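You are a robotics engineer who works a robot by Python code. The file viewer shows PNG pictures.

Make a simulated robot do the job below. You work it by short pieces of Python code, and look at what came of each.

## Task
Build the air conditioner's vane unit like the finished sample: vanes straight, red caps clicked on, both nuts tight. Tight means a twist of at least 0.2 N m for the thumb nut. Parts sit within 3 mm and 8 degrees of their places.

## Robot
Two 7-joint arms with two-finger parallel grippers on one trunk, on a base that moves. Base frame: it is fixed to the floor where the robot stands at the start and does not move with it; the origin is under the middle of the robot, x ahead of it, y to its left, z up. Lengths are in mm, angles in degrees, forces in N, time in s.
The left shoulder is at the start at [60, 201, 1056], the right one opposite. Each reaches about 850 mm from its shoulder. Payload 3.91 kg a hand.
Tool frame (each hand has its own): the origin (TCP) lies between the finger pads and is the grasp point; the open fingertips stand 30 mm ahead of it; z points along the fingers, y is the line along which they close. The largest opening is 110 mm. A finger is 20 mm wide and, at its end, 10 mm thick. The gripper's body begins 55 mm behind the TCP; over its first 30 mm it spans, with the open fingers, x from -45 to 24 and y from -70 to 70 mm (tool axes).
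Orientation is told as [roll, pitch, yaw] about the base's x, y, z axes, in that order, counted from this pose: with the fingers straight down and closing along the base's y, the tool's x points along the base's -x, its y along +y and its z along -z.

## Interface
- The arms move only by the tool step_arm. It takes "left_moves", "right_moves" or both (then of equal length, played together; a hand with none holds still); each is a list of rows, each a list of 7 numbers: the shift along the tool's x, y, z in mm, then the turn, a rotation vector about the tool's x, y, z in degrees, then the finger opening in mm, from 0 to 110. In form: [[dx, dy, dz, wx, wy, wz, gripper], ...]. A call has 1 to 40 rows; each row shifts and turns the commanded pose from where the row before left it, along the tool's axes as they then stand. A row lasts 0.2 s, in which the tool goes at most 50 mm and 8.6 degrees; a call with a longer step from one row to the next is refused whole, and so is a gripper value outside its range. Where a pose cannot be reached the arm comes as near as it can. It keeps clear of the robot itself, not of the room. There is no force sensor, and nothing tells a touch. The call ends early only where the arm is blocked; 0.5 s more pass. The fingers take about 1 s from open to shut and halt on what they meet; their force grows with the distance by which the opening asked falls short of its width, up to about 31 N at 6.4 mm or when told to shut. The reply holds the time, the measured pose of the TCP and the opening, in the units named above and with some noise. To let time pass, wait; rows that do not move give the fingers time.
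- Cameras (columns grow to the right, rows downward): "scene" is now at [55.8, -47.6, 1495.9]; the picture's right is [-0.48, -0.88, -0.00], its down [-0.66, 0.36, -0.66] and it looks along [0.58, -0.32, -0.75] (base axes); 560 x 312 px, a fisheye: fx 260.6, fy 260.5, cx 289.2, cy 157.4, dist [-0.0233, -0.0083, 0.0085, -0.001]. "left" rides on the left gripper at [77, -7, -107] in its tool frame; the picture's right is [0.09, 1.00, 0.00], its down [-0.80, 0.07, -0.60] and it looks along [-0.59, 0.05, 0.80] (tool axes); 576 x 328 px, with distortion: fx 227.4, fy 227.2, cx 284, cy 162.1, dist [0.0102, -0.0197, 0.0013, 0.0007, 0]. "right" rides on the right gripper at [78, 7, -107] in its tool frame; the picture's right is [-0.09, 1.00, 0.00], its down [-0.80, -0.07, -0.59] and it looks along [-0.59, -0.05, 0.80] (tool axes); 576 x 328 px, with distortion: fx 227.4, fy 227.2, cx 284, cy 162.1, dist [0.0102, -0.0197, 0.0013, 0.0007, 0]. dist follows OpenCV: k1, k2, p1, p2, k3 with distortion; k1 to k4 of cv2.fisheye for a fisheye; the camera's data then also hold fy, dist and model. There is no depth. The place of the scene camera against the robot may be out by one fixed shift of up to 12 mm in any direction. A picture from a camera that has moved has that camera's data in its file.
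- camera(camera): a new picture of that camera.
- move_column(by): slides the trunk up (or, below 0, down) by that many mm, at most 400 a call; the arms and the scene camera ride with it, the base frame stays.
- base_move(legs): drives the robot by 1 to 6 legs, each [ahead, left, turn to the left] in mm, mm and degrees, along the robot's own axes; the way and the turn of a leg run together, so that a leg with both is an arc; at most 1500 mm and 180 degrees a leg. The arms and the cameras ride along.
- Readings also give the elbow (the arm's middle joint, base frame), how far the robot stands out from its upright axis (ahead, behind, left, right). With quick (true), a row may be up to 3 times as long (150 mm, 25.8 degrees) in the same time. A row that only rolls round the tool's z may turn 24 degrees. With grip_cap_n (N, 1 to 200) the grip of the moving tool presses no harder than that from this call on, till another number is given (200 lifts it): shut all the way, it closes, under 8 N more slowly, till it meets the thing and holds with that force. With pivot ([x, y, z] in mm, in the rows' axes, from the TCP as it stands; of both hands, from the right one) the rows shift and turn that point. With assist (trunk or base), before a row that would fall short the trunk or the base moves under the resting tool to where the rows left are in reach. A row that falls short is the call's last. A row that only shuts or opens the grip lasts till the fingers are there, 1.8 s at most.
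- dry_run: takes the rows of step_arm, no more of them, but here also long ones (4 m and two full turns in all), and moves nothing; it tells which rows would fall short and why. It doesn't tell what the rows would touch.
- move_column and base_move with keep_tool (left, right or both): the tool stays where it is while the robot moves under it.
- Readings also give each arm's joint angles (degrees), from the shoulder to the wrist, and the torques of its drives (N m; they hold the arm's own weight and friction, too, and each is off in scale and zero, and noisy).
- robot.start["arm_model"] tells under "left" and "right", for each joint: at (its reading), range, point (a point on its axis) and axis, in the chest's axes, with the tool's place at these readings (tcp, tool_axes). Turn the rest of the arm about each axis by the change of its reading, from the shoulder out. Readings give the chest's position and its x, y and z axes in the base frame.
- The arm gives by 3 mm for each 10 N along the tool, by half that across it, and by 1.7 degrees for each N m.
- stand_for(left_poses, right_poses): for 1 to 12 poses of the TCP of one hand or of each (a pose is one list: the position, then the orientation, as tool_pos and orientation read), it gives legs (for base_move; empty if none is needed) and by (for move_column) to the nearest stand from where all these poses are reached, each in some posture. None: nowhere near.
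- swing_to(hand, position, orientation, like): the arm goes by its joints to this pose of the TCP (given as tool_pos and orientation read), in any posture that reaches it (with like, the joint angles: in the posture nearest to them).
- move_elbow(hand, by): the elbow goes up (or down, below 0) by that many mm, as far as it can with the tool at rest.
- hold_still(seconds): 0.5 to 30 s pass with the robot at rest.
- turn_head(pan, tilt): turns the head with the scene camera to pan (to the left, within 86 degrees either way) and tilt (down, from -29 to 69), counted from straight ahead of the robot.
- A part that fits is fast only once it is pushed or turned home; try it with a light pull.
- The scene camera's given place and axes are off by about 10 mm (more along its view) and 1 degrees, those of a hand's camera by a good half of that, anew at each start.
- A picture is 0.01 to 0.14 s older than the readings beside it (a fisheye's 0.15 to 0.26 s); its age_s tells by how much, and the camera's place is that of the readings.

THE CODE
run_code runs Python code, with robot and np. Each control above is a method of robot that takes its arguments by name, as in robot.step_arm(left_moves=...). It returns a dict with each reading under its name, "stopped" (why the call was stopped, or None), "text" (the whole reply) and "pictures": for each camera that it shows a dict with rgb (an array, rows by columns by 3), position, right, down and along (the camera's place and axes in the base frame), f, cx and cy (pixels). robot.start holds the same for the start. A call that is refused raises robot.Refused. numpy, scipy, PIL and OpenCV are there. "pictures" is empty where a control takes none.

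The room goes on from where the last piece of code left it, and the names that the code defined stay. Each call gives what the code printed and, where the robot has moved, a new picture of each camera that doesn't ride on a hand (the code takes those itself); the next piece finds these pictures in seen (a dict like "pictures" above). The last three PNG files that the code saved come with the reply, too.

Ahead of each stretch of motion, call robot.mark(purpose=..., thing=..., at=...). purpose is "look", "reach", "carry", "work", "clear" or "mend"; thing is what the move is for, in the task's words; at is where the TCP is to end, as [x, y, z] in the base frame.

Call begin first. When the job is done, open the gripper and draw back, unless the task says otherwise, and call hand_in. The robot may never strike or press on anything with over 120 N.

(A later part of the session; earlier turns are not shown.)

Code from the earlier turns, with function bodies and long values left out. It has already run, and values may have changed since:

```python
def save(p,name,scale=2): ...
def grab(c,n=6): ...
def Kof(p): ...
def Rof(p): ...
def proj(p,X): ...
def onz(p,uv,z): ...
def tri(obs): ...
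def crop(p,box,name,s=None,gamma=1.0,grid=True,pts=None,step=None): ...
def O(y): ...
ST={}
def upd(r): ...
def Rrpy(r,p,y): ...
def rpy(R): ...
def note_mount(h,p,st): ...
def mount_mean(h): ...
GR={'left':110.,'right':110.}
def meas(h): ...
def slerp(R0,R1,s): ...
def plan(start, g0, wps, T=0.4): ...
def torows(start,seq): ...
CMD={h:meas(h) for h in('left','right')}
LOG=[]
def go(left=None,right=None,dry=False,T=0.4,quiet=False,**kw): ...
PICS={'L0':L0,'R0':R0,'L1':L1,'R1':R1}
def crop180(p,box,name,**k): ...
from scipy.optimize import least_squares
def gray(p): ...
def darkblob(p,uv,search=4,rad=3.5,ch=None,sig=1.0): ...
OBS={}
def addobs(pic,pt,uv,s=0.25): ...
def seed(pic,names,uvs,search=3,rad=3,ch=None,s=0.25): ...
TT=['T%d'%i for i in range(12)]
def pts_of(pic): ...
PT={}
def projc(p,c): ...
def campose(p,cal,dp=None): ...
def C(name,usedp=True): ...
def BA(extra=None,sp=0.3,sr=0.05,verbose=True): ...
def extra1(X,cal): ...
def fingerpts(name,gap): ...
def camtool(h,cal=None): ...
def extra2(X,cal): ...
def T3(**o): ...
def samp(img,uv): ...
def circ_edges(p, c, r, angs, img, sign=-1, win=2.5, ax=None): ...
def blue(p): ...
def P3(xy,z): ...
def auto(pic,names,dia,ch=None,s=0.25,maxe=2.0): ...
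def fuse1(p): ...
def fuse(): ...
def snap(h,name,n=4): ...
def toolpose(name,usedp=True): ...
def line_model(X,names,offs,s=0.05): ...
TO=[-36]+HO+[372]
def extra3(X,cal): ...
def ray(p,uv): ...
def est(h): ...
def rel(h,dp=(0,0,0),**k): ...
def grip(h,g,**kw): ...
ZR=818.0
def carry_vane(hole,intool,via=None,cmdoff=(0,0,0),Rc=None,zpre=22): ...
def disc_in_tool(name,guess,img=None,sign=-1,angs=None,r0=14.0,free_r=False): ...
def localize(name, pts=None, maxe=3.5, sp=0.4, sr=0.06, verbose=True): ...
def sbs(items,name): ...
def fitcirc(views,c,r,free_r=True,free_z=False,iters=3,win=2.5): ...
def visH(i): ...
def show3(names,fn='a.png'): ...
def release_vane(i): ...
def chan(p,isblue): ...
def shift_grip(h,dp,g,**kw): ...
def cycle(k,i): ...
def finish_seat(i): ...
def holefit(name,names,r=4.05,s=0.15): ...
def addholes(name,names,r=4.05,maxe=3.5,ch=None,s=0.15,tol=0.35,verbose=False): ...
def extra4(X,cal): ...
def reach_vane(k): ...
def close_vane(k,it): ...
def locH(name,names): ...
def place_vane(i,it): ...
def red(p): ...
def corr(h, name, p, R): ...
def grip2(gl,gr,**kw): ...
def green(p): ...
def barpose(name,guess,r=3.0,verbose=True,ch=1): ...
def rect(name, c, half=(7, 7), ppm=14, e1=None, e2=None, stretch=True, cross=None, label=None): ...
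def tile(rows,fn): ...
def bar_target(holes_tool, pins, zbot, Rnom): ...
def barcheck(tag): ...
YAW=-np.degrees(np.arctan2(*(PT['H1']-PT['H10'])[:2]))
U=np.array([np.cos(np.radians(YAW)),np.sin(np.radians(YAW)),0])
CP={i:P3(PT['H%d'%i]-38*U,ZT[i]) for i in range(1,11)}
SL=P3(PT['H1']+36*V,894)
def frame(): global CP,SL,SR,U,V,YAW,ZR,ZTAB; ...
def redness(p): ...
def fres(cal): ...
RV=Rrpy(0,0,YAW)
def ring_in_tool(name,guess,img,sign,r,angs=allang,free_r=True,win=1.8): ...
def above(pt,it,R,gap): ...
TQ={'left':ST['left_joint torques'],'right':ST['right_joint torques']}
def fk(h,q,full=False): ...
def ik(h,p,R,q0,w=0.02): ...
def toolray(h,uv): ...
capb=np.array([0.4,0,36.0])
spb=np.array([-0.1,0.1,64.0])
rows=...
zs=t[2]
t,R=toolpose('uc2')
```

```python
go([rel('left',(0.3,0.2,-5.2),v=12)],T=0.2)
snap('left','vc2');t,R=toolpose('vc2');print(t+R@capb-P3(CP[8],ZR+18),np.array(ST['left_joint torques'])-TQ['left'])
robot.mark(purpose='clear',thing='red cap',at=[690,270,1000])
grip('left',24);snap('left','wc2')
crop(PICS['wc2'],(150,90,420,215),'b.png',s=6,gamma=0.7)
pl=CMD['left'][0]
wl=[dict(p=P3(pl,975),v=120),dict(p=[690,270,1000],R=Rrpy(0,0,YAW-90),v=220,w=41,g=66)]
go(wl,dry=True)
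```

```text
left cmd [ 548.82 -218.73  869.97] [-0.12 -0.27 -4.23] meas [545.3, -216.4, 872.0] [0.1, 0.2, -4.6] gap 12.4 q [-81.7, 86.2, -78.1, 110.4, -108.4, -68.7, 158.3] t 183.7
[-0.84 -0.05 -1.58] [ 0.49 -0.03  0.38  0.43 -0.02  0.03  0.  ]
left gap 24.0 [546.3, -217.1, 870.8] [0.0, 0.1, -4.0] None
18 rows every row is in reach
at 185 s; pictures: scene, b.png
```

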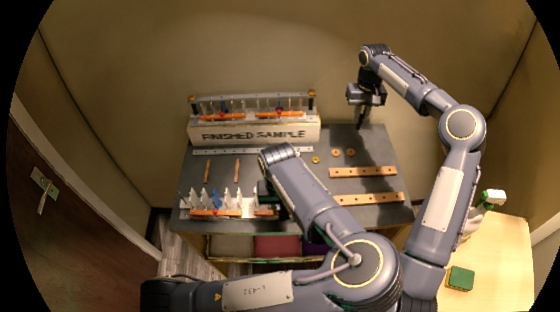

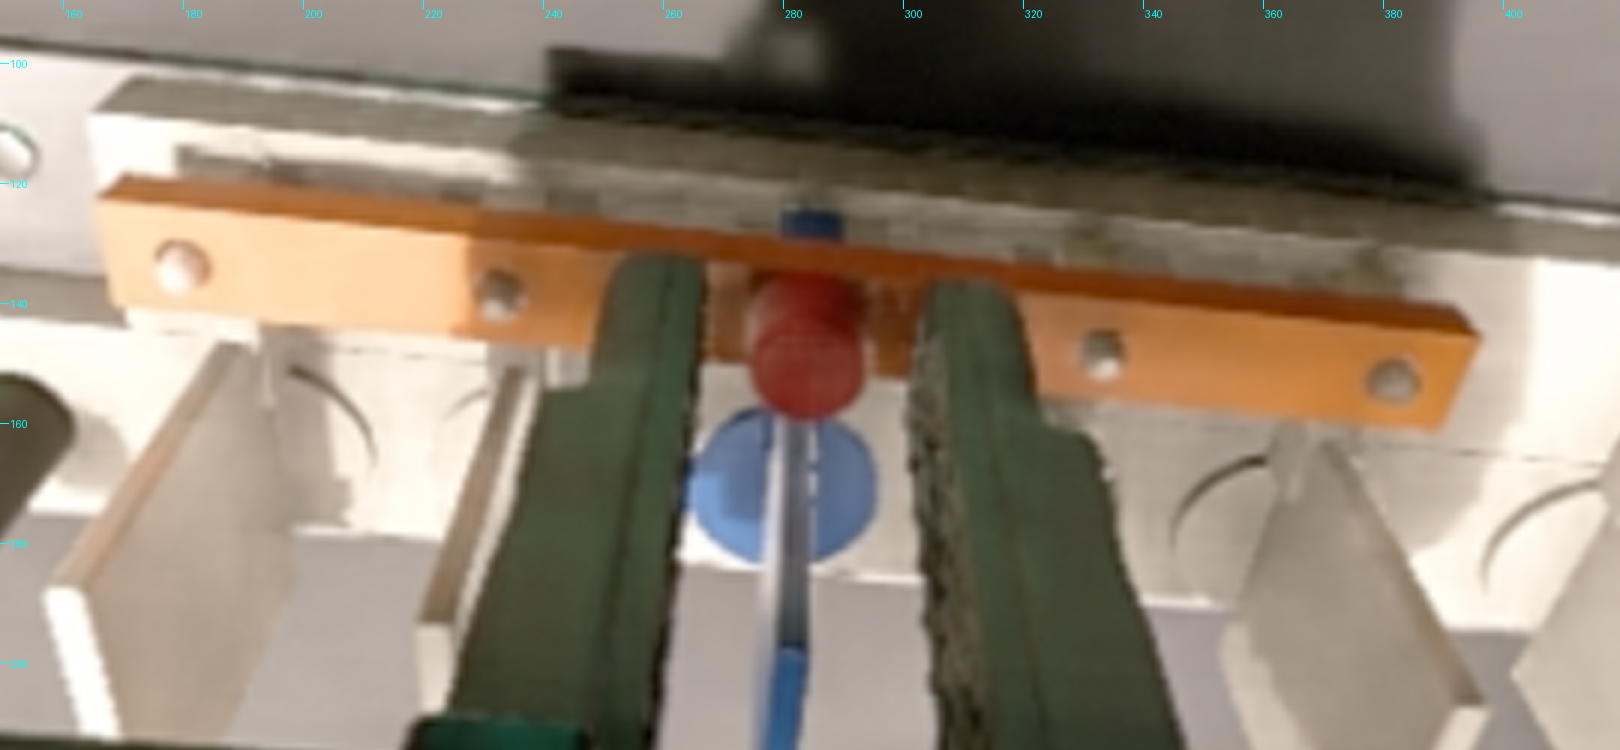

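```python
go(wl);print(ST['left_elbow'])
tr=above(SL,spb,RV,5);oR=np.array([1.0,-0.5,-2.0]);pr=CMD['right'][0]
wr=[dict(p=[630,-250,990],v=220),dict(p=P3(tr,990)+oR,v=220),dict(p=tr+oR,v=45)]
r=go(right=wr,dry=True)
if 'every row' in r['text']:
    robot.mark(purpose='carry',thing='spacer to the left stud',at=list(tr))
    go(right=wr);print(ST['right_elbow'])
    snap('right','qs2');print(addholes('qs2',TT,r=3.5));localize('qs2');t,R=toolpose('qs2');print(rpy(R),t+R@spb-SL)
    isb,E3=ring_in_tool('qs2',spb,gray(PICS['qs2']),1,8,angs=np.arange(100,261,10),free_r=False)
    crop(PICS['qs2'],(0,0,430,230),'a.png',s=4,gamma=0.7,pts=pts_of('qs2'))
    tile([[rect('qs2',P3(SL,ZR),half=(7,7),ppm=20,cross=[2.5])]+[rect('qs2',P3(PT['H%d'%i],ZR+69),half=(5,5),ppm=28,cross=[1.2]) for i in(1,2,3,4,5)]],'b.png')
```

```text
left cmd [ 690.  270. 1000.] [  0.     0.   -94.41] meas [687.3, 272.6, 1003.9] [-0.3, -0.1, -94.1] gap 66.2 q [-7.2, 48.3, -77.2, 69.4, -143.6, -77.4, 33.1] t 189.4
[501.3, 31.2, 1278.7]
19 rows every row is in reach
right cmd [608.27  78.99 961.87] [ 0.   -0.25 -4.41] meas [607.4, 78.8, 965.7] [0.2, 0.0, -4.3] gap 15.2 q [-46.8, 83.9, 37.7, 31.6, -47.8, 89.4, 66.7] t 194.3
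[458.8, -201.5, 1174.5]
['T0', 'T7', 'T11']
qs2 n 3 dp [-0.02 -0.03  0.01  0.03  0.19  0.25] rms 0.06
[ 0.22 -0.   -4.31] [ 0.02 -0.03  7.04]
qs2 centre [607.85  79.64 901.92] in tool [-0.55  0.21 64.  ] r 8 e 0.07 16
at 194 s; pictures: scene, a.png, b.png
```

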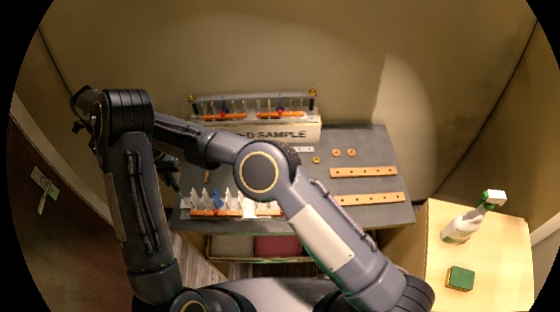

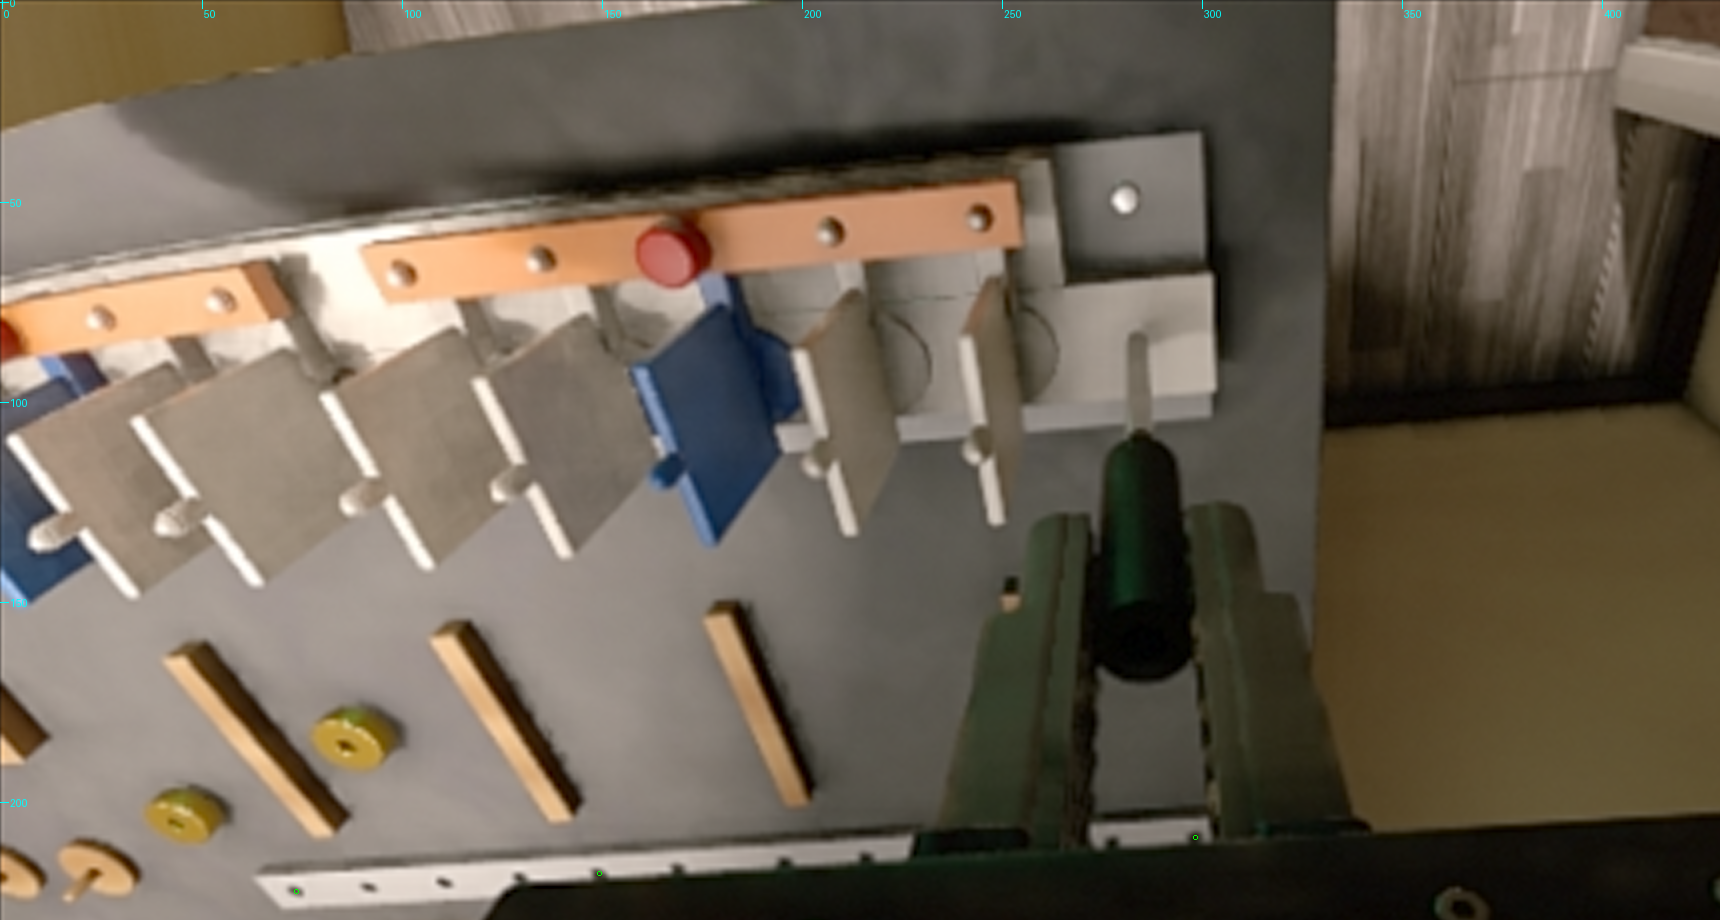

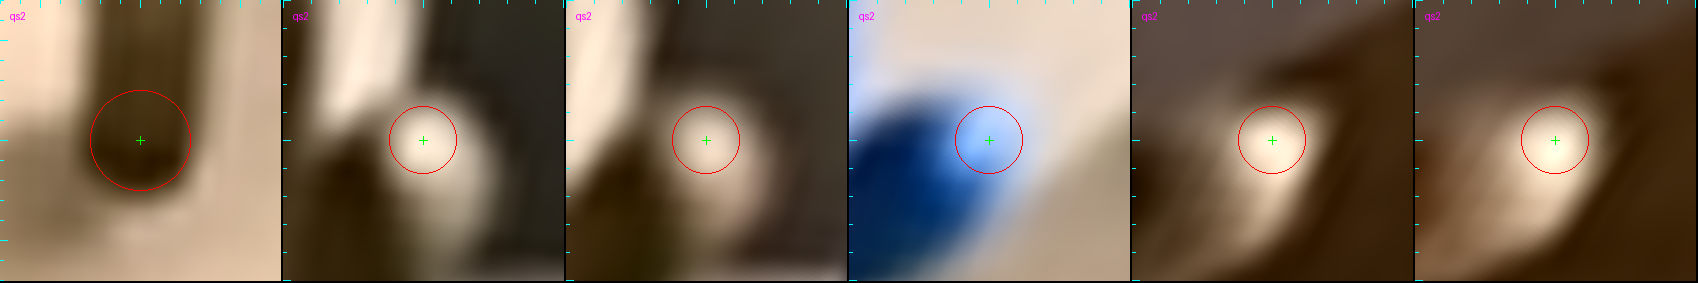

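```python
for k in[('qs2','T0'),('qs2','T7')]+[k for k in OBS if k[0]=='qs1' and k[1][0]=='T']: OBS.pop(k,None)
TQ['right']=ST['right_joint torques'];z0=t[2]
go(right=[rel('right',(-0.4,0,-16),v=15)],T=0.2)
snap('right','rs2');t,R=toolpose('rs2');e=t+R@spb-SL;dq=np.array(ST['right_joint torques'])-TQ['right'];print(rpy(R),e,dq)
if e[2]<-6.5 and abs(dq[1])<2.5:
    go(right=[rel('right',(-0.5*e[0],-0.5*e[1],-15),v=35),rel('right',(-0.6*e[0],-0.6*e[1],-75.1-e[2]+0.3),v=55)],T=0.2)
    snap('right','ss2');t,R=toolpose('ss2');print(rpy(R),t+R@spb-P3(SL,ZR),np.array(ST['right_joint torques'])-TQ['right'])
    sbs([(PICS['rs2'],(245,80,345,190),dict(s=7,gamma=0.5)),(PICS['ss2'],(245,80,345,190),dict(s=7,gamma=0.5))],'a.png')
```

```text
right cmd [607.87  78.99 945.87] [ 0.   -0.25 -4.41] meas [606.0, 79.5, 949.7] [0.1, 0.0, -4.3] gap 15.2 q [-46.1, 84.6, 37.2, 33.3, -47.9, 87.4, 67.3] t 195.7
[ 0.09  0.01 -4.27] [-1.02  0.21 -9.07] [ 0.4  -0.62  0.03  0.58 -0.01 -0.16  0.07]
right cmd [608.48  78.87 880.15] [ 0.   -0.25 -4.41] meas [607.4, 79.8, 884.1] [0.2, 0.0, -4.3] gap 15.2 q [-44.1, 88.6, 34.9, 37.3, -48.3, 79.9, 68.7] t 197.7
[ 0.17  0.01 -4.32] [ 0.03  0.24 -0.13] [ 0.38 -0.33  0.28  0.85  0.01 -0.06  0.06]
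at 198 s; pictures: scene, a.png
```

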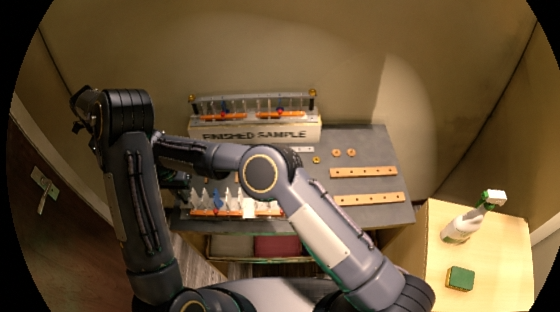

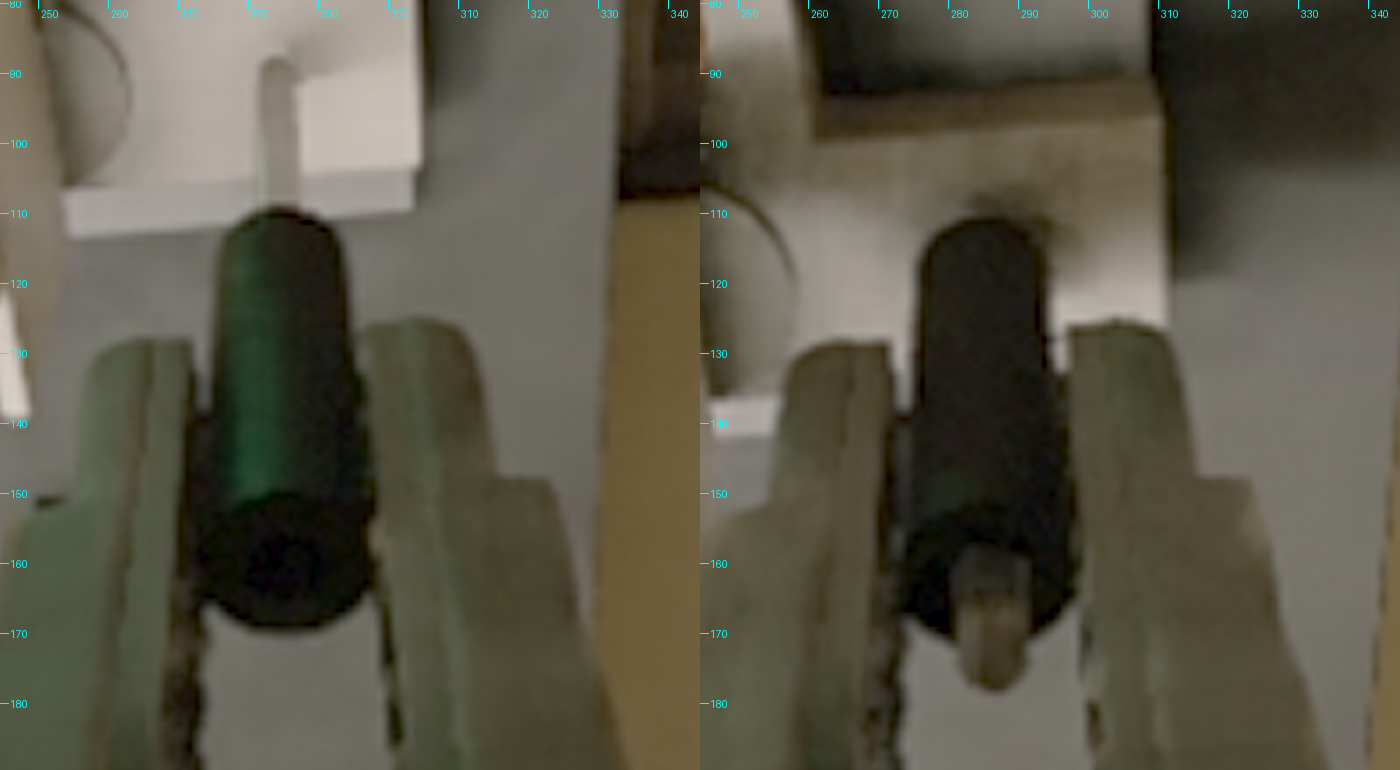

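```python
robot.mark(purpose='clear',thing='spacer',at=list(CMD['right'][0]))
grip('right',26);snap('right','ts2')
def yellow(p): a=np.asarray(p['rgb'],float);return a[:,:,0]+a[:,:,1]-2*a[:,:,2]
print('nut2',T3(ps1=(373.3,58),g_K1=(362,155),qs1=(286,188.8),g_K3=(470.8,149.5)))
print('nut1',T3(qB=(95.3,128.8),qs1=(353.6,166.7),R3=(424.3,170),qs2=(86.3,186.2)))
N1=tri([(C('qB'),(95.3,128.8)),(C('qs1'),(353.6,166.7)),(C('qs2'),(86.3,186.2))])[0];N2=tri([(C('ps1'),(373.3,58)),(C('g_K1'),(362,155)),(C('g_K3'),(470.8,149.5))])[0]
tile([[rect(n,P3(N2,811.8),half=(18,18),ppm=11,cross=[3,13]) for n in('ps1','g_K1','g_K3','ps2')],[rect(n,P3(N1,811.8),half=(18,18),ppm=11,cross=[3,13]) for n in('qB','sB','qs1','qs2')]],'a.png')
c=(PT['T5']+PT['T6'])/2
tile([[rect('L1',P3(c-45*U,811.8),half=(240,110),ppm=3,stretch=False)],[rect('qs2',P3(c-45*U,811.8),half=(240,110),ppm=3,stretch=False)]],'b.png')
```

```text
right gap 26.2 [607.5, 79.9, 884.2] [0.1, 0.1, -4.3] None
nut2 (array([ 740.7 , -351.24,  812.57]), [[-0.7, -0.4], [-0.0, 0.1], [0.3, 0.1], [0.1, 0.1]])
nut1 (array([ 713.2 , -247.02,  812.28]), [[-0.2, -0.0], [0.3, 0.2], [-0.2, 0.0], [-0.1, -0.3]])
at 199 s; pictures: scene, a.png, b.png
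```

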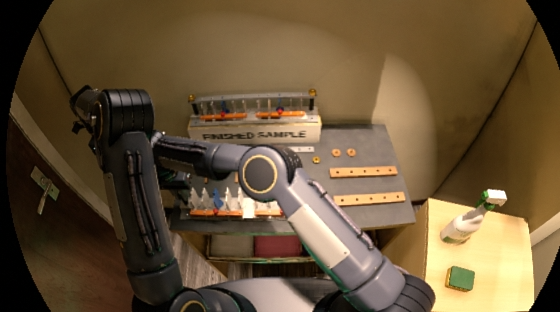

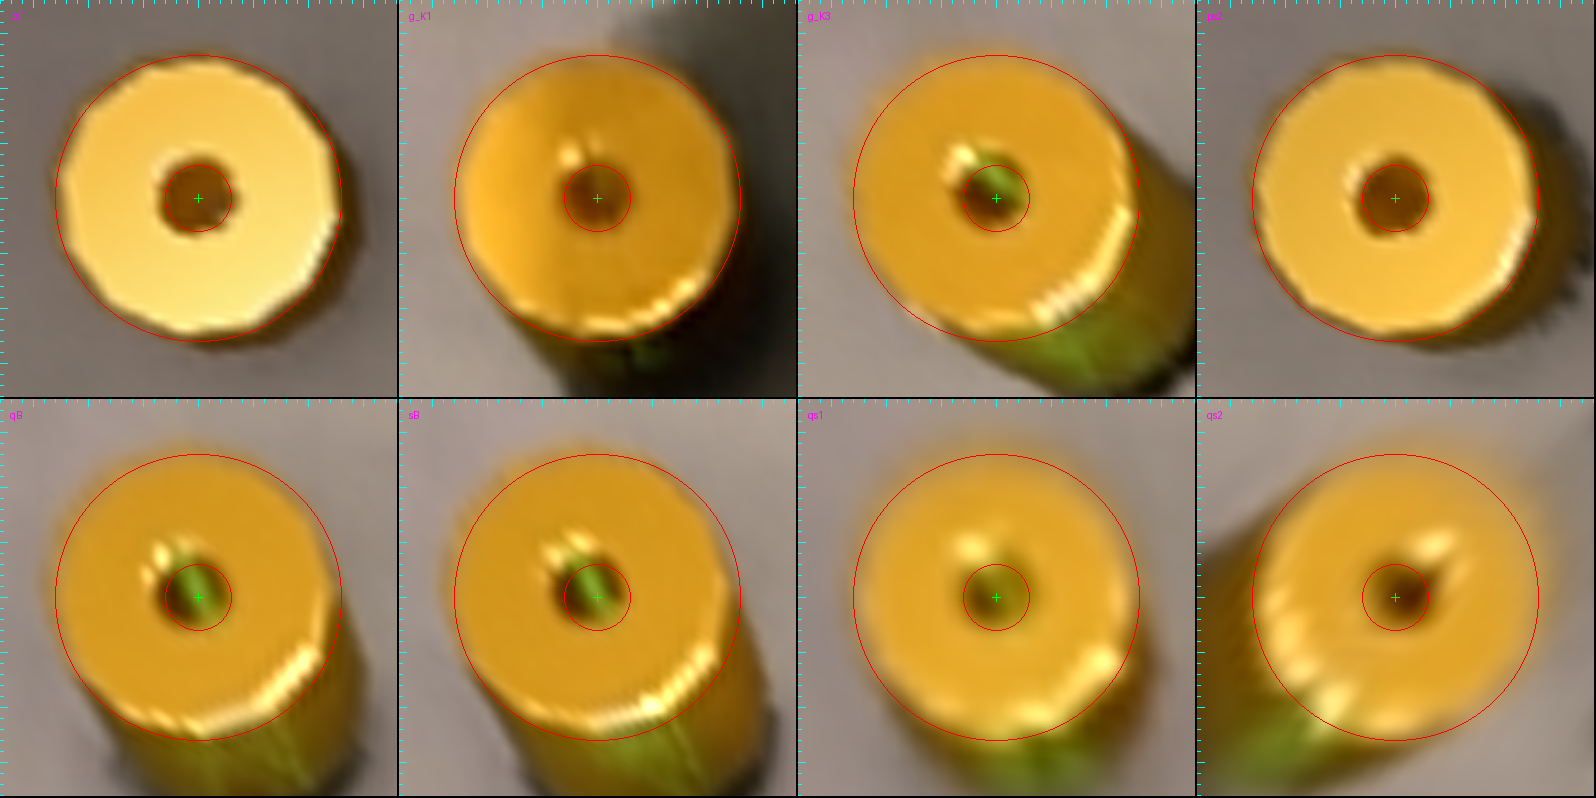

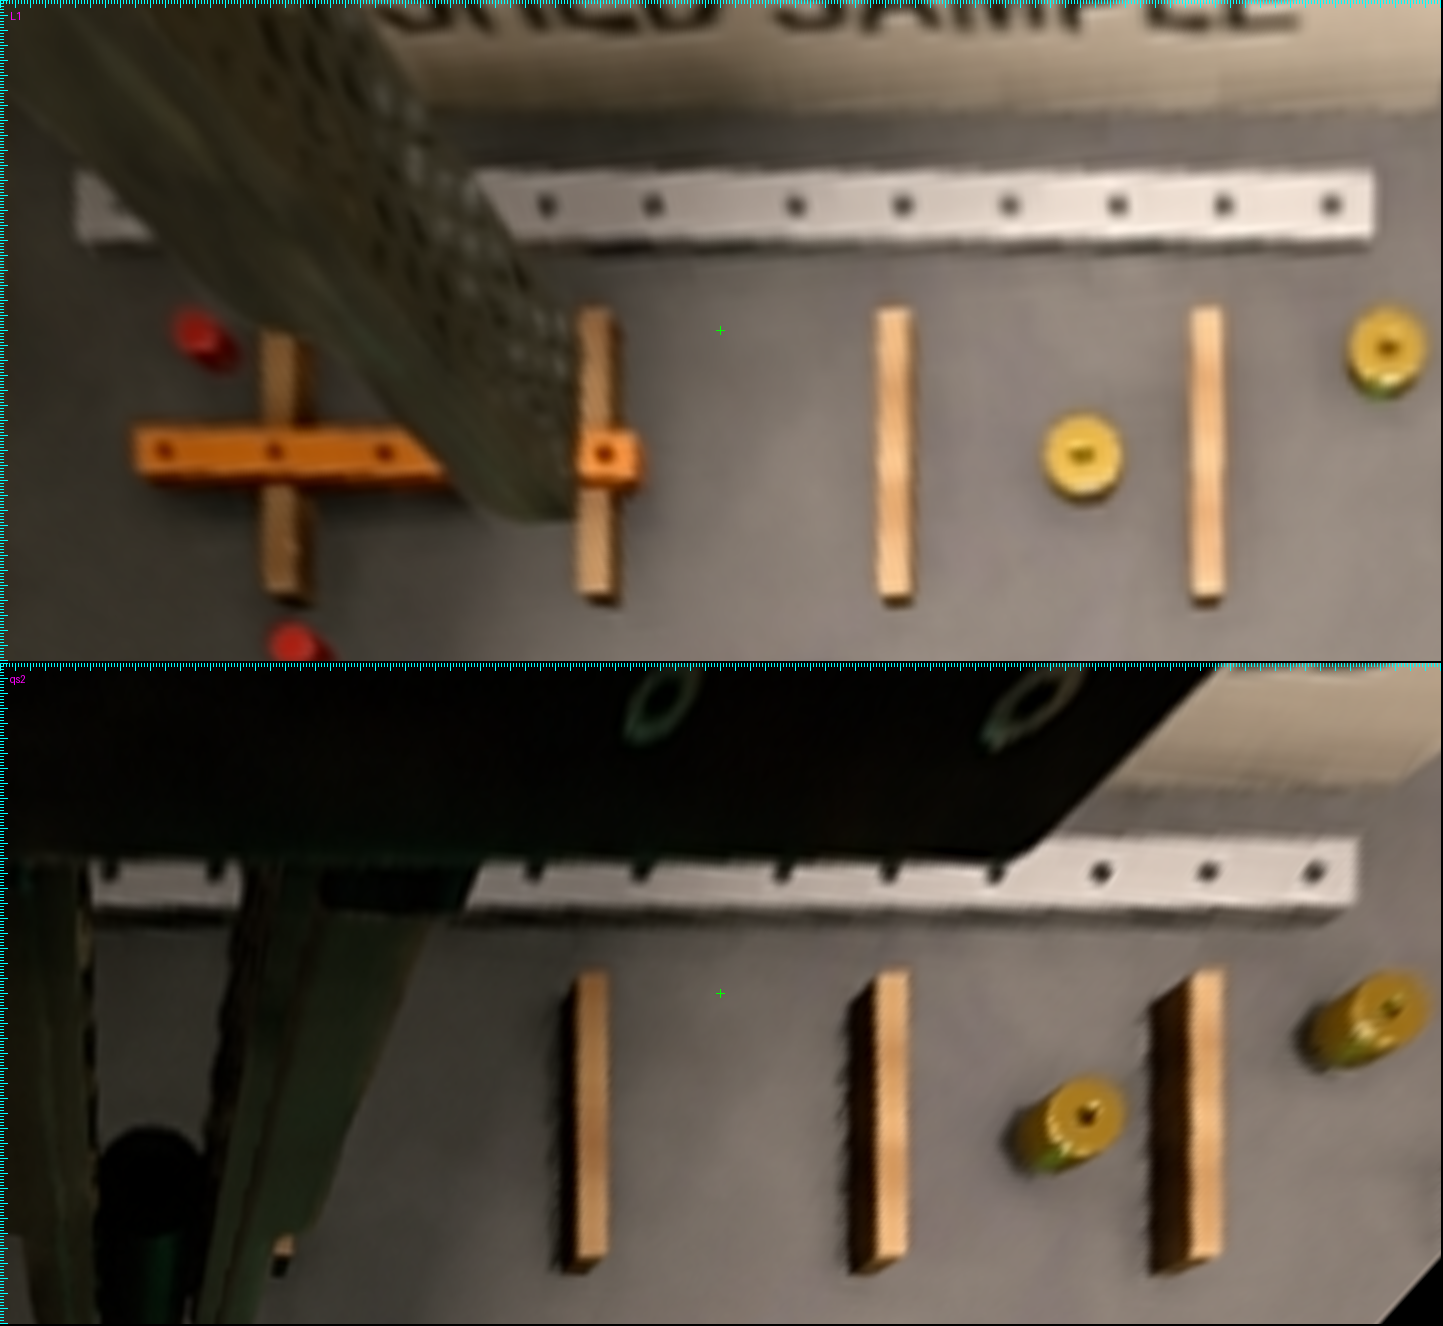

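```python
N2=P3(N2,812.7);N1=P3(N1,812.7)
pr=CMD['right'][0]
wr=[dict(p=P3(pr,975),v=120),dict(p=[640,-100,980],v=220,g=38),dict(p=P3(N2,950)+[2,-0.6,0],R=Rrpy(0,-0.25,YAW+7.5),v=220),dict(p=P3(N2,865)+[2,-0.6,-2],v=110)]
robot.mark(purpose='reach',thing='thumb nut',at=list(wr[-1]['p']))
go(right=wr)
snap('right','pn2');addholes('pn2',TT[6:],r=3.5);localize('pn2')
dT=PT['T11']-PT['T0'];dT/=np.linalg.norm(dT);yT=np.degrees(np.arctan2(dT[1],dT[0]));UT=np.array([-dT[1],dT[0],0]);cT=(PT['T5']+PT['T6'])/2;print(yT,UT,cT)
bx=np.array([[828.3,-376.4,0],[865,90,0]]);print('box dist',(bx-P3(cT,0))@UT)
gT=P3(cT-21*UT,831.5);RT=Rrpy(0,0,yT)
wl=[dict(p=P3(gT-25*UT,975)+[1.5,-1.5,0],R=RT,v=220,g=68),dict(p=P3(gT-8*UT,900)+[1.5,-1.5,0],v=120),dict(p=P3(gT-3*UT,858)+[1.5,-1.5,-1],v=70)]
go(wl,dry=True)
crop(PICS['pn2'],(140,60,430,220),'a.png',s=5,gamma=0.8)
```

```text
right cmd [ 743.25 -351.29  863.  ] [-0.   -0.25  3.09] meas [740.6, -350.2, 866.7] [0.1, -0.2, 2.8] gap 38.2 q [8.3, 63.2, 34.8, 70.6, -55.6, 68.6, 31.6] t 203.7
pn2 n 5 dp [-0.02 -0.   -0.02  0.4   0.11 -0.35] rms 0.06
-94.434487898766 [ 1.   -0.08  0.  ] [ 808.92 -133.03  807.71]
box dist [38.14 38.67]
18 rows every row is in reach
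at 204 s; pictures: scene, a.png
```

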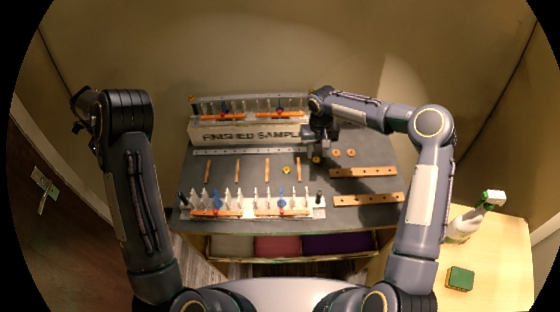

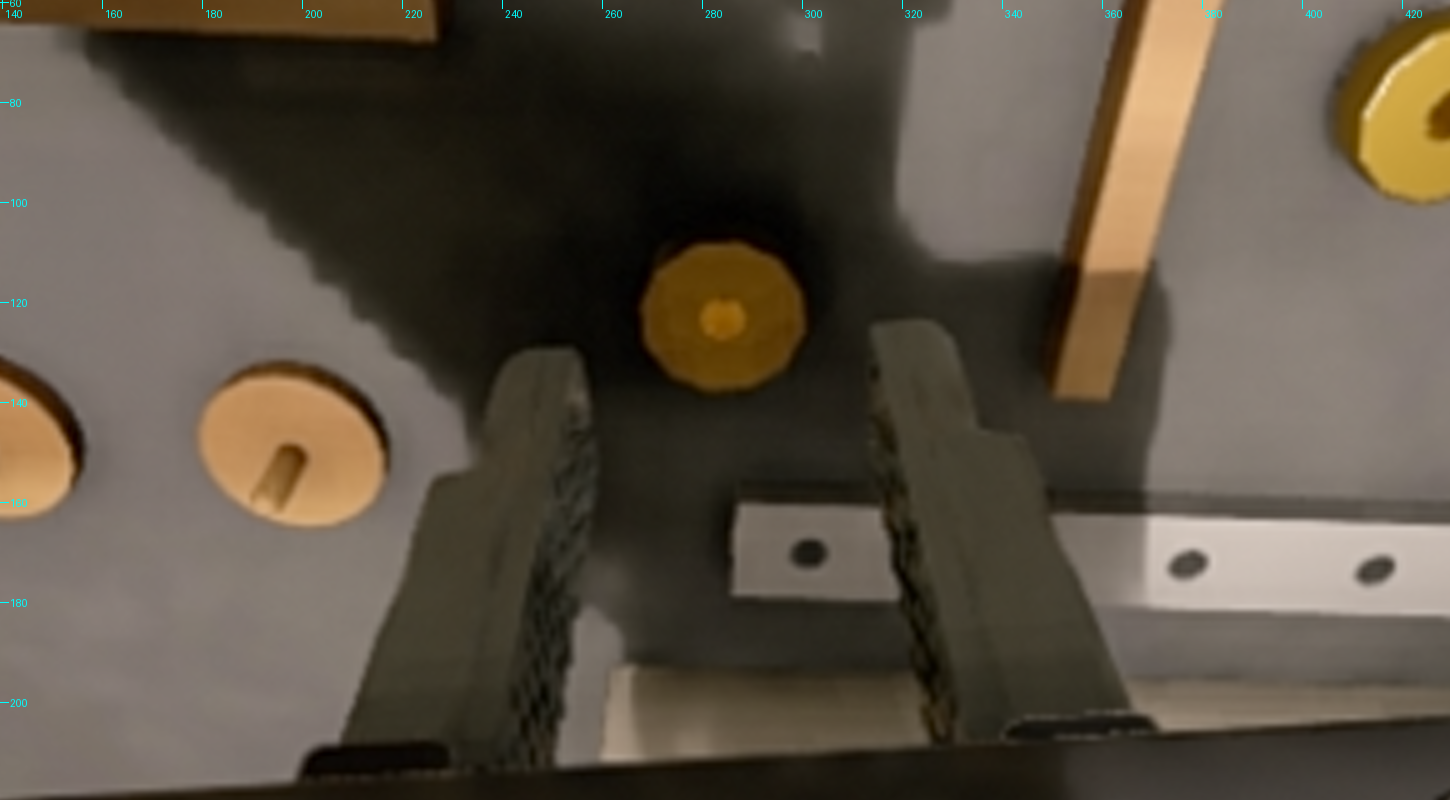

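```python
def nutfit(name,c0,img=None,sign=-1,angs=None,verbose=True):
    p=C(name);img=red(p) if img is None else img;angs=np.arange(0,360,3) if angs is None else angs
    c,r,e,E=fitcirc([(p,img,angs,sign)],c0,12.8,win=1.8);X=onz(p,E[0],c[2])[:,:2]-c[:2];a=np.arctan2(X[:,1],X[:,0]);d=np.linalg.norm(X,axis=1)-r;m=np.abs(d)<0.6
    z=np.sum(d[m]*np.exp(12j*a[m]))/m.sum()*2;vert=np.degrees(np.angle(z))/12
    if verbose: print(name,c,'r',round(r,2),'e',round(e,2),'corner at',round(vert,1),'amp',round(abs(z),2),'=> flats normal',round(vert+15,1))
    return c,r,vert+15
c,r,fl=nutfit('pn2',N2);N2=c
nutfit('ps1',N2);nutfit('qB',N1,img=yellow(PICS['qB']),angs=np.arange(-70,150,3));nutfit('pn2',N1,angs=np.arange(-150,150,3))
yN=(fl+15)%30-15;print(yN)
wr=[dict(**corr('right','pn2',P3(N2,833.3),Rrpy(0,0,yN)),v=40)]
robot.mark(purpose='reach',thing='top rail and thumb nut',at=list(gT))
go(wl,wr);print(ST['left_elbow'])
snap('left','pT');snap('right','gn2');print(addholes('pT',TT,r=3.5));addholes('gn2',TT[6:],r=3.5);localize('pT');localize('gn2')
t,R=toolpose('pT');print(t,rpy(R),'from rail',(t-cT)@UT,(t-cT)@dT)
t,R=toolpose('gn2');c,r,fl=nutfit('gn2',N2);print(t,rpy(R),R.T@(c-t))
crop(PICS['pT'],(100,0,576,240),'a.png',s=3,gamma=0.7);crop(PICS['gn2'],(220,100,350,200),'b.png',s=8,gamma=0.7)
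```

```text
pn2 [ 741.13 -350.88  812.7 ] r 12.78 e 0.12 corner at -12.0 amp 0.18 => flats normal 3.0
ps1 [ 741.07 -351.04  812.7 ] r 12.29 e 0.11 corner at -12.5 amp 0.17 => flats normal 2.5
qB [ 713.06 -246.78  812.7 ] r 12.54 e 0.09 corner at -2.9 amp 0.14 => flats normal 12.1
pn2 [ 713.03 -247.13  812.7 ] r 12.34 e 0.11 corner at -1.6 amp 0.13 => flats normal 13.4
2.9743000664383388
left cmd [ 786.49 -132.68  857.  ] [  0.     0.   -94.43] meas [784.1, -130.4, 858.5] [-0.2, 0.0, -94.7] gap 68.2 q [-36.7, 80.1, -68.2, 63.9, -129.0, -68.7, 74.4] t 208.5
right cmd [ 743.8  -351.51  829.79] [-0.09 -0.08  3.31] meas [743.2, -350.6, 832.3] [0.2, 0.0, 3.3] gap 38.2 q [9.1, 66.6, 34.1, 70.2, -57.9, 66.0, 31.9] t 208.5
[496.9, -185.4, 1174.5]
['T4', 'T5', 'T6', 'T7', 'T8']
pT n 5 dp [ 0.02  0.    0.04  0.06 -0.04 -0.59] rms 0.05
gn2 n 4 dp [-0.01 -0.   -0.01 -0.   -0.21  0.09] rms 0.04
[ 784.46 -129.79  857.83] [ -0.26   0.05 -94.65] from rail -24.639274820784298 -1.340793923492548
gn2 [ 741.33 -350.81  812.7 ] r 12.76 e 0.1 corner at -13.0 amp 0.15 => flats normal 2.0
[ 742.15 -350.89  832.52] [ 0.17 -0.06  3.24] [ 0.83  0.07 19.82]
at 208 s; pictures: scene, a.png, b.png
```

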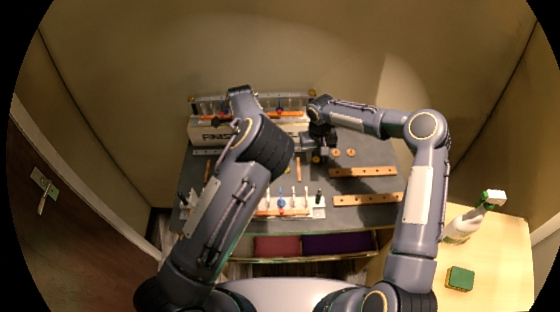

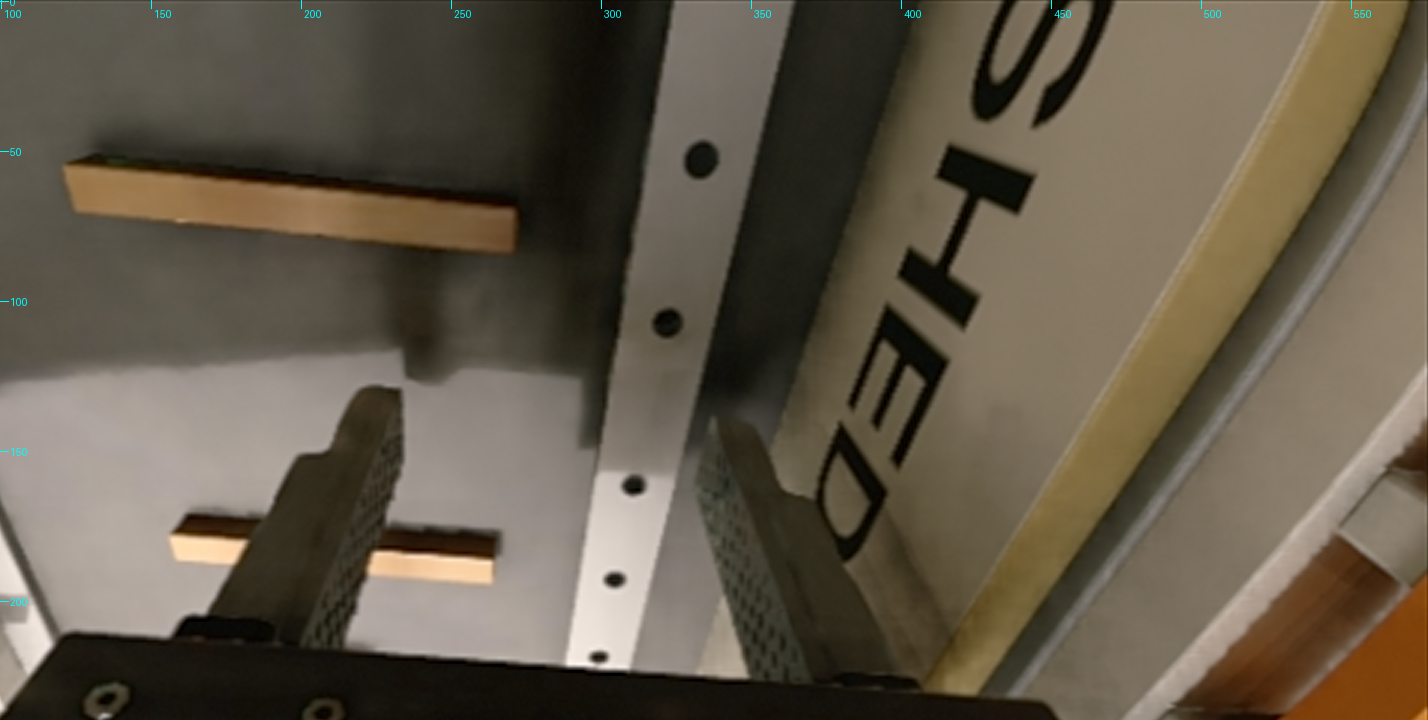

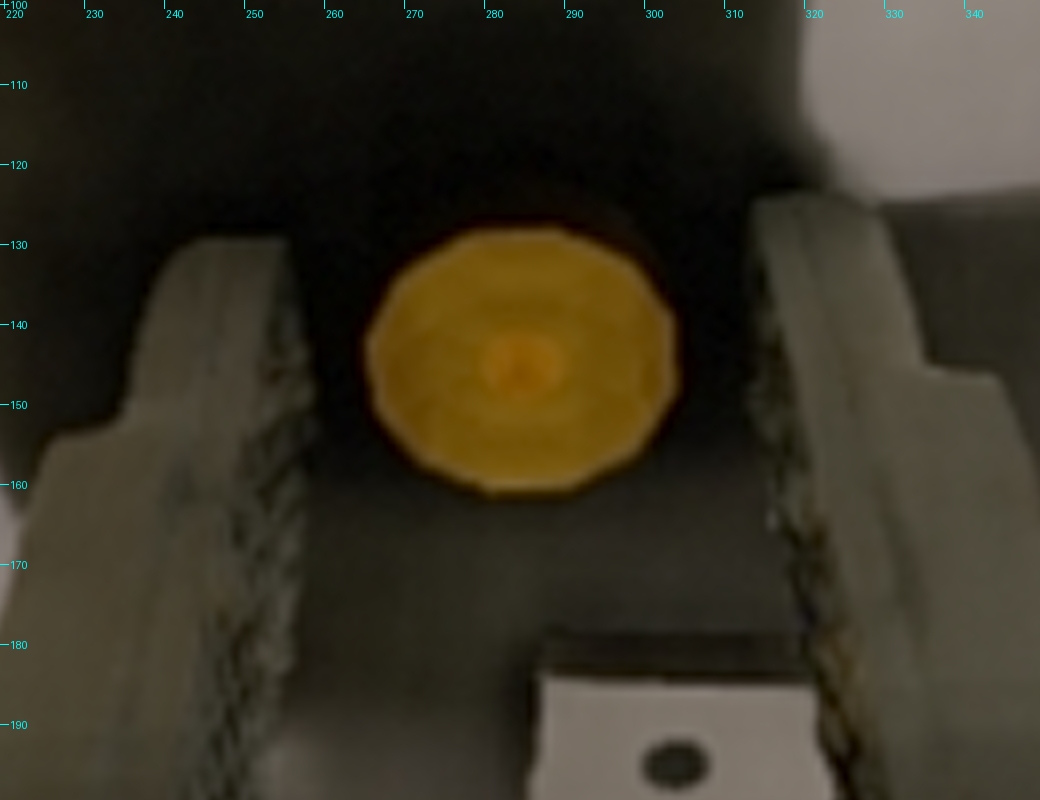

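```python
print('box top edge',(onz(C('pT'),[(497,82),(450,155),(410,223)],889.7)-cT)@UT,'box foot',(onz(C('pT'),[(385,62),(362,130)],ZTAB)-cT)@UT,'rail edges',(onz(C('pT'),[(307.5,100),(337.5,100)],807.7)-cT)@UT,'stick ends',(onz(C('pT'),[(271.5,76),(264,189)],811.8)-cT)@UT)
gT=P3(cT-21*UT,831.3)
w=corr('left','pT',gT,RT);p0=CMD['left'][0]
wl=[dict(p=P3(w['p'],p0[2]-11),R=w['R'],v=30),dict(p=w['p'],v=25)]
go(wl,T=0.2)
snap('left','gT');print(addholes('gT',TT,r=3.5));localize('gT');t,R=toolpose('gT');print(t,rpy(R),'from rail',(t-cT)@UT,(t-cT)@dT,np.array(ST['left_joint torques'])-LOG[-2]['left_joint torques'])
crop(PICS['gT'],(150,0,576,240),'a.png',s=4,gamma=0.7)
```

```text
box top edge [37.43 36.55 37.72] box foot [37.41 37.16] rail edges [-11.27   9.75] stick ends [-37.54 -37.66]
left cmd [ 790.02 -134.29  830.47] [  0.26  -0.05 -94.22] meas [788.4, -130.0, 830.7] [0.1, 0.1, -94.3] gap 68.2 q [-35.3, 82.6, -67.2, 63.0, -127.6, -66.2, 74.7] t 210.2
['T4', 'T5', 'T6', 'T7']
gT n 4 dp [-0.04  0.02  0.03 -0.44 -0.87 -0.07] rms 0.06
[ 788.39 -130.67  831.59] [  0.12   0.06 -94.22] from rail -20.650998783413065 -0.7645552723364932 [-0.21  0.22  0.18  0.02  0.07  0.09  0.  ]
at 210 s; pictures: scene, a.png
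```

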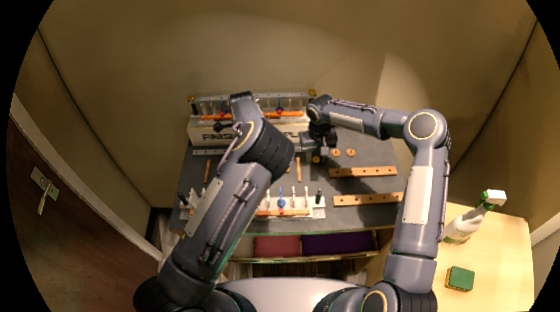

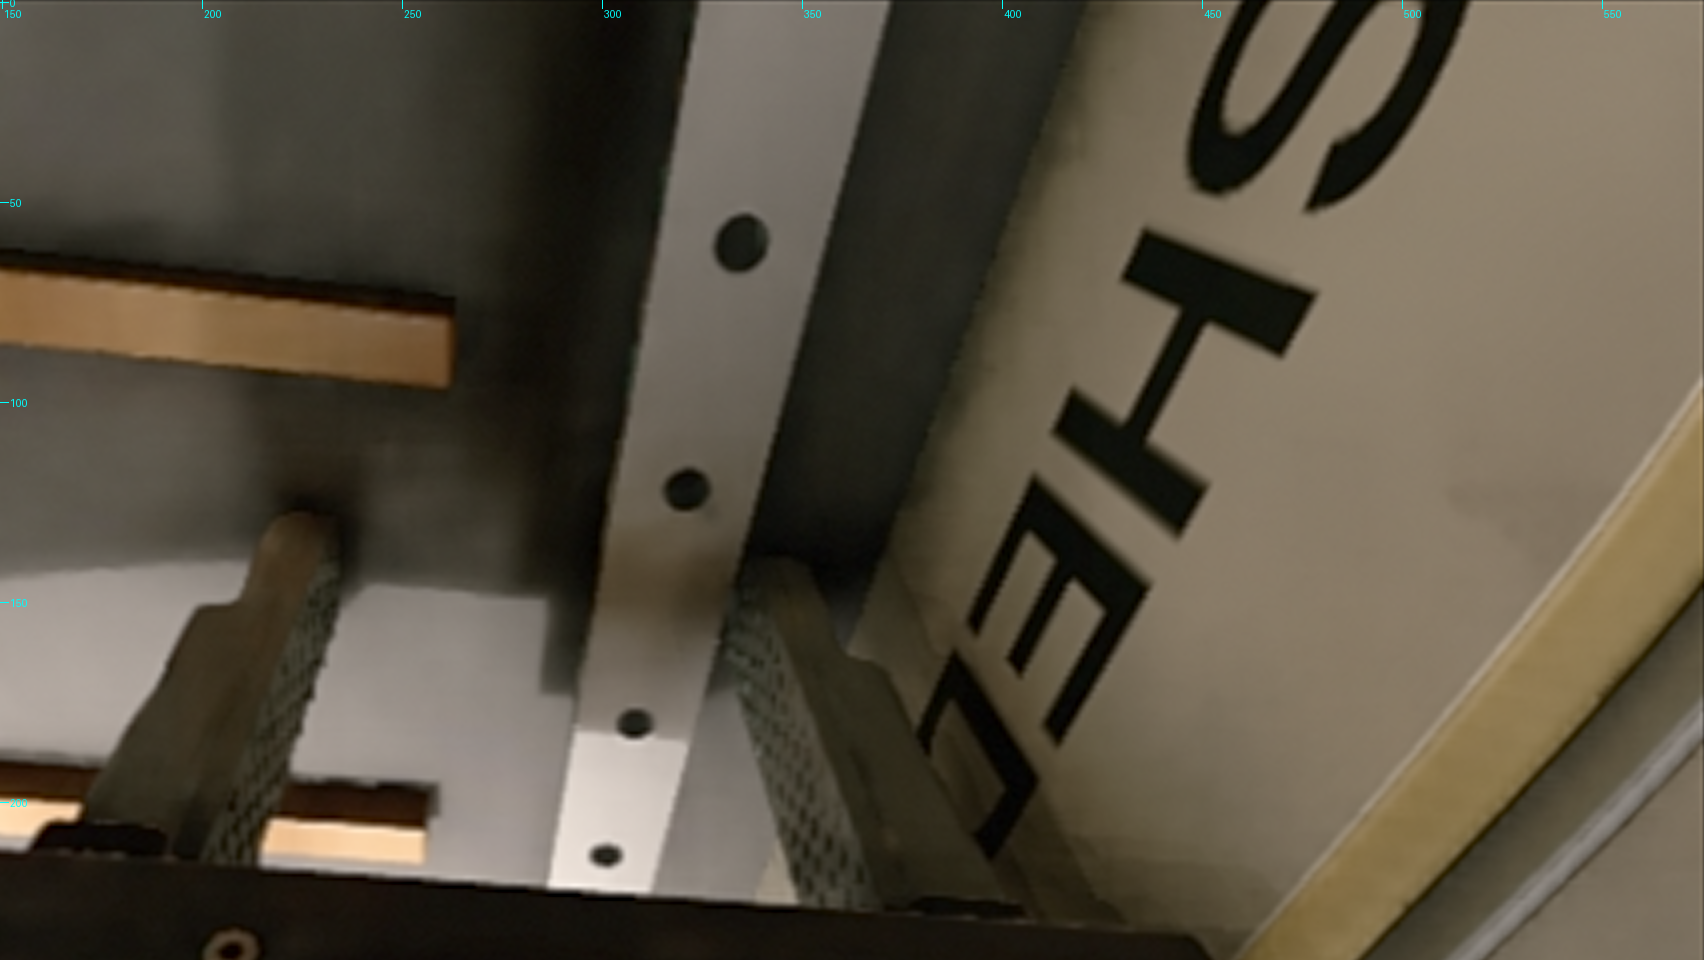

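```python
gl=[60,52,44,36,28,20,0];gr=[38,38,38,38,30,22,0]
r=upd(robot.step_arm(left_moves=[[0,0,0,0,0,0,g] for g in gl],right_moves=[[0,0,0,0,0,0,g] for g in gr]));GR['left']=0.;GR['right']=0.
print(ST['left_finger_gap'],ST['right_finger_gap'],r['stopped'])
TOFF=np.array(TO,float)-168  # along the rail from its middle, T0 first
def railpose(name,guess=None,idx=(4,5,6,7),verbose=True):
    p=C(name);t,R=toolpose(name);img=gray(p);g=np.array([0.8,0,23.9,0,0]) if guess is None else guess
    def X(x): return x[:3]+np.outer(TOFF,np.array([-1,x[3],x[4]])/np.linalg.norm([1,x[3],x[4]]))
    uv=[];ok=[]
    for i in idx:
        try: c,rr,e,E=fitcirc([(p,img,np.arange(0,360,15),0)],t+R@X(g)[i],3.5,win=1.8,iters=3)
        except Exception: continue
        if e<0.16 and abs(rr-3.5)<0.35 and len(E[0])>17: uv.append(proj(p,c));ok.append(i)
    uv=np.array(uv)
    def f(x): return np.r_[(proj(p,t+X(x)[ok]@R.T).reshape(-1,2)-uv).ravel()/0.12,(x[2]-g[2])/0.5,(x[4]-g[4])/0.01]
    s=least_squares(f,g)
    if verbose: print(name,'holes',ok,'centre in tool',s.x[:3],'yaw,pitch',np.degrees(s.x[3:]),'rms',np.sqrt(np.mean((s.fun[:-2]*0.12)**2)).round(2))
    return s.x,X(s.x)
snap('left','cT');snap('right','cn2');xr,RH=railpose('cT');t,R=toolpose('cT');print(t,rpy(R))
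t,R=toolpose('cn2');c,r,fl=nutfit('cn2',N2,angs=np.r_[-50:51:3,130:231:3]);NUT=R.T@(c-t);print(t,rpy(R),NUT)
crop(PICS['cT'],(150,0,450,240),'a.png',s=4,gamma=0.7);crop(PICS['cn2'],(220,100,420,220),'b.png',s=7,gamma=0.7)
```

```text
21.2 22.9 None
cT holes [4, 5, 6, 7] centre in tool [-0.15 -0.04 24.76] yaw,pitch [-0.08 -0.17] rms 0.05
[ 787.78 -131.48  833.8 ] [  0.38   0.28 -94.18]
cn2 [ 741.24 -350.08  812.7 ] r 12.84 e 0.1 corner at 7.5 amp 0.16 => flats normal 22.5
[ 742.16 -350.31  833.08] [-0.03  0.15  3.27] [ 0.85  0.3  20.38]
at 214 s; pictures: scene, a.png, b.png
```

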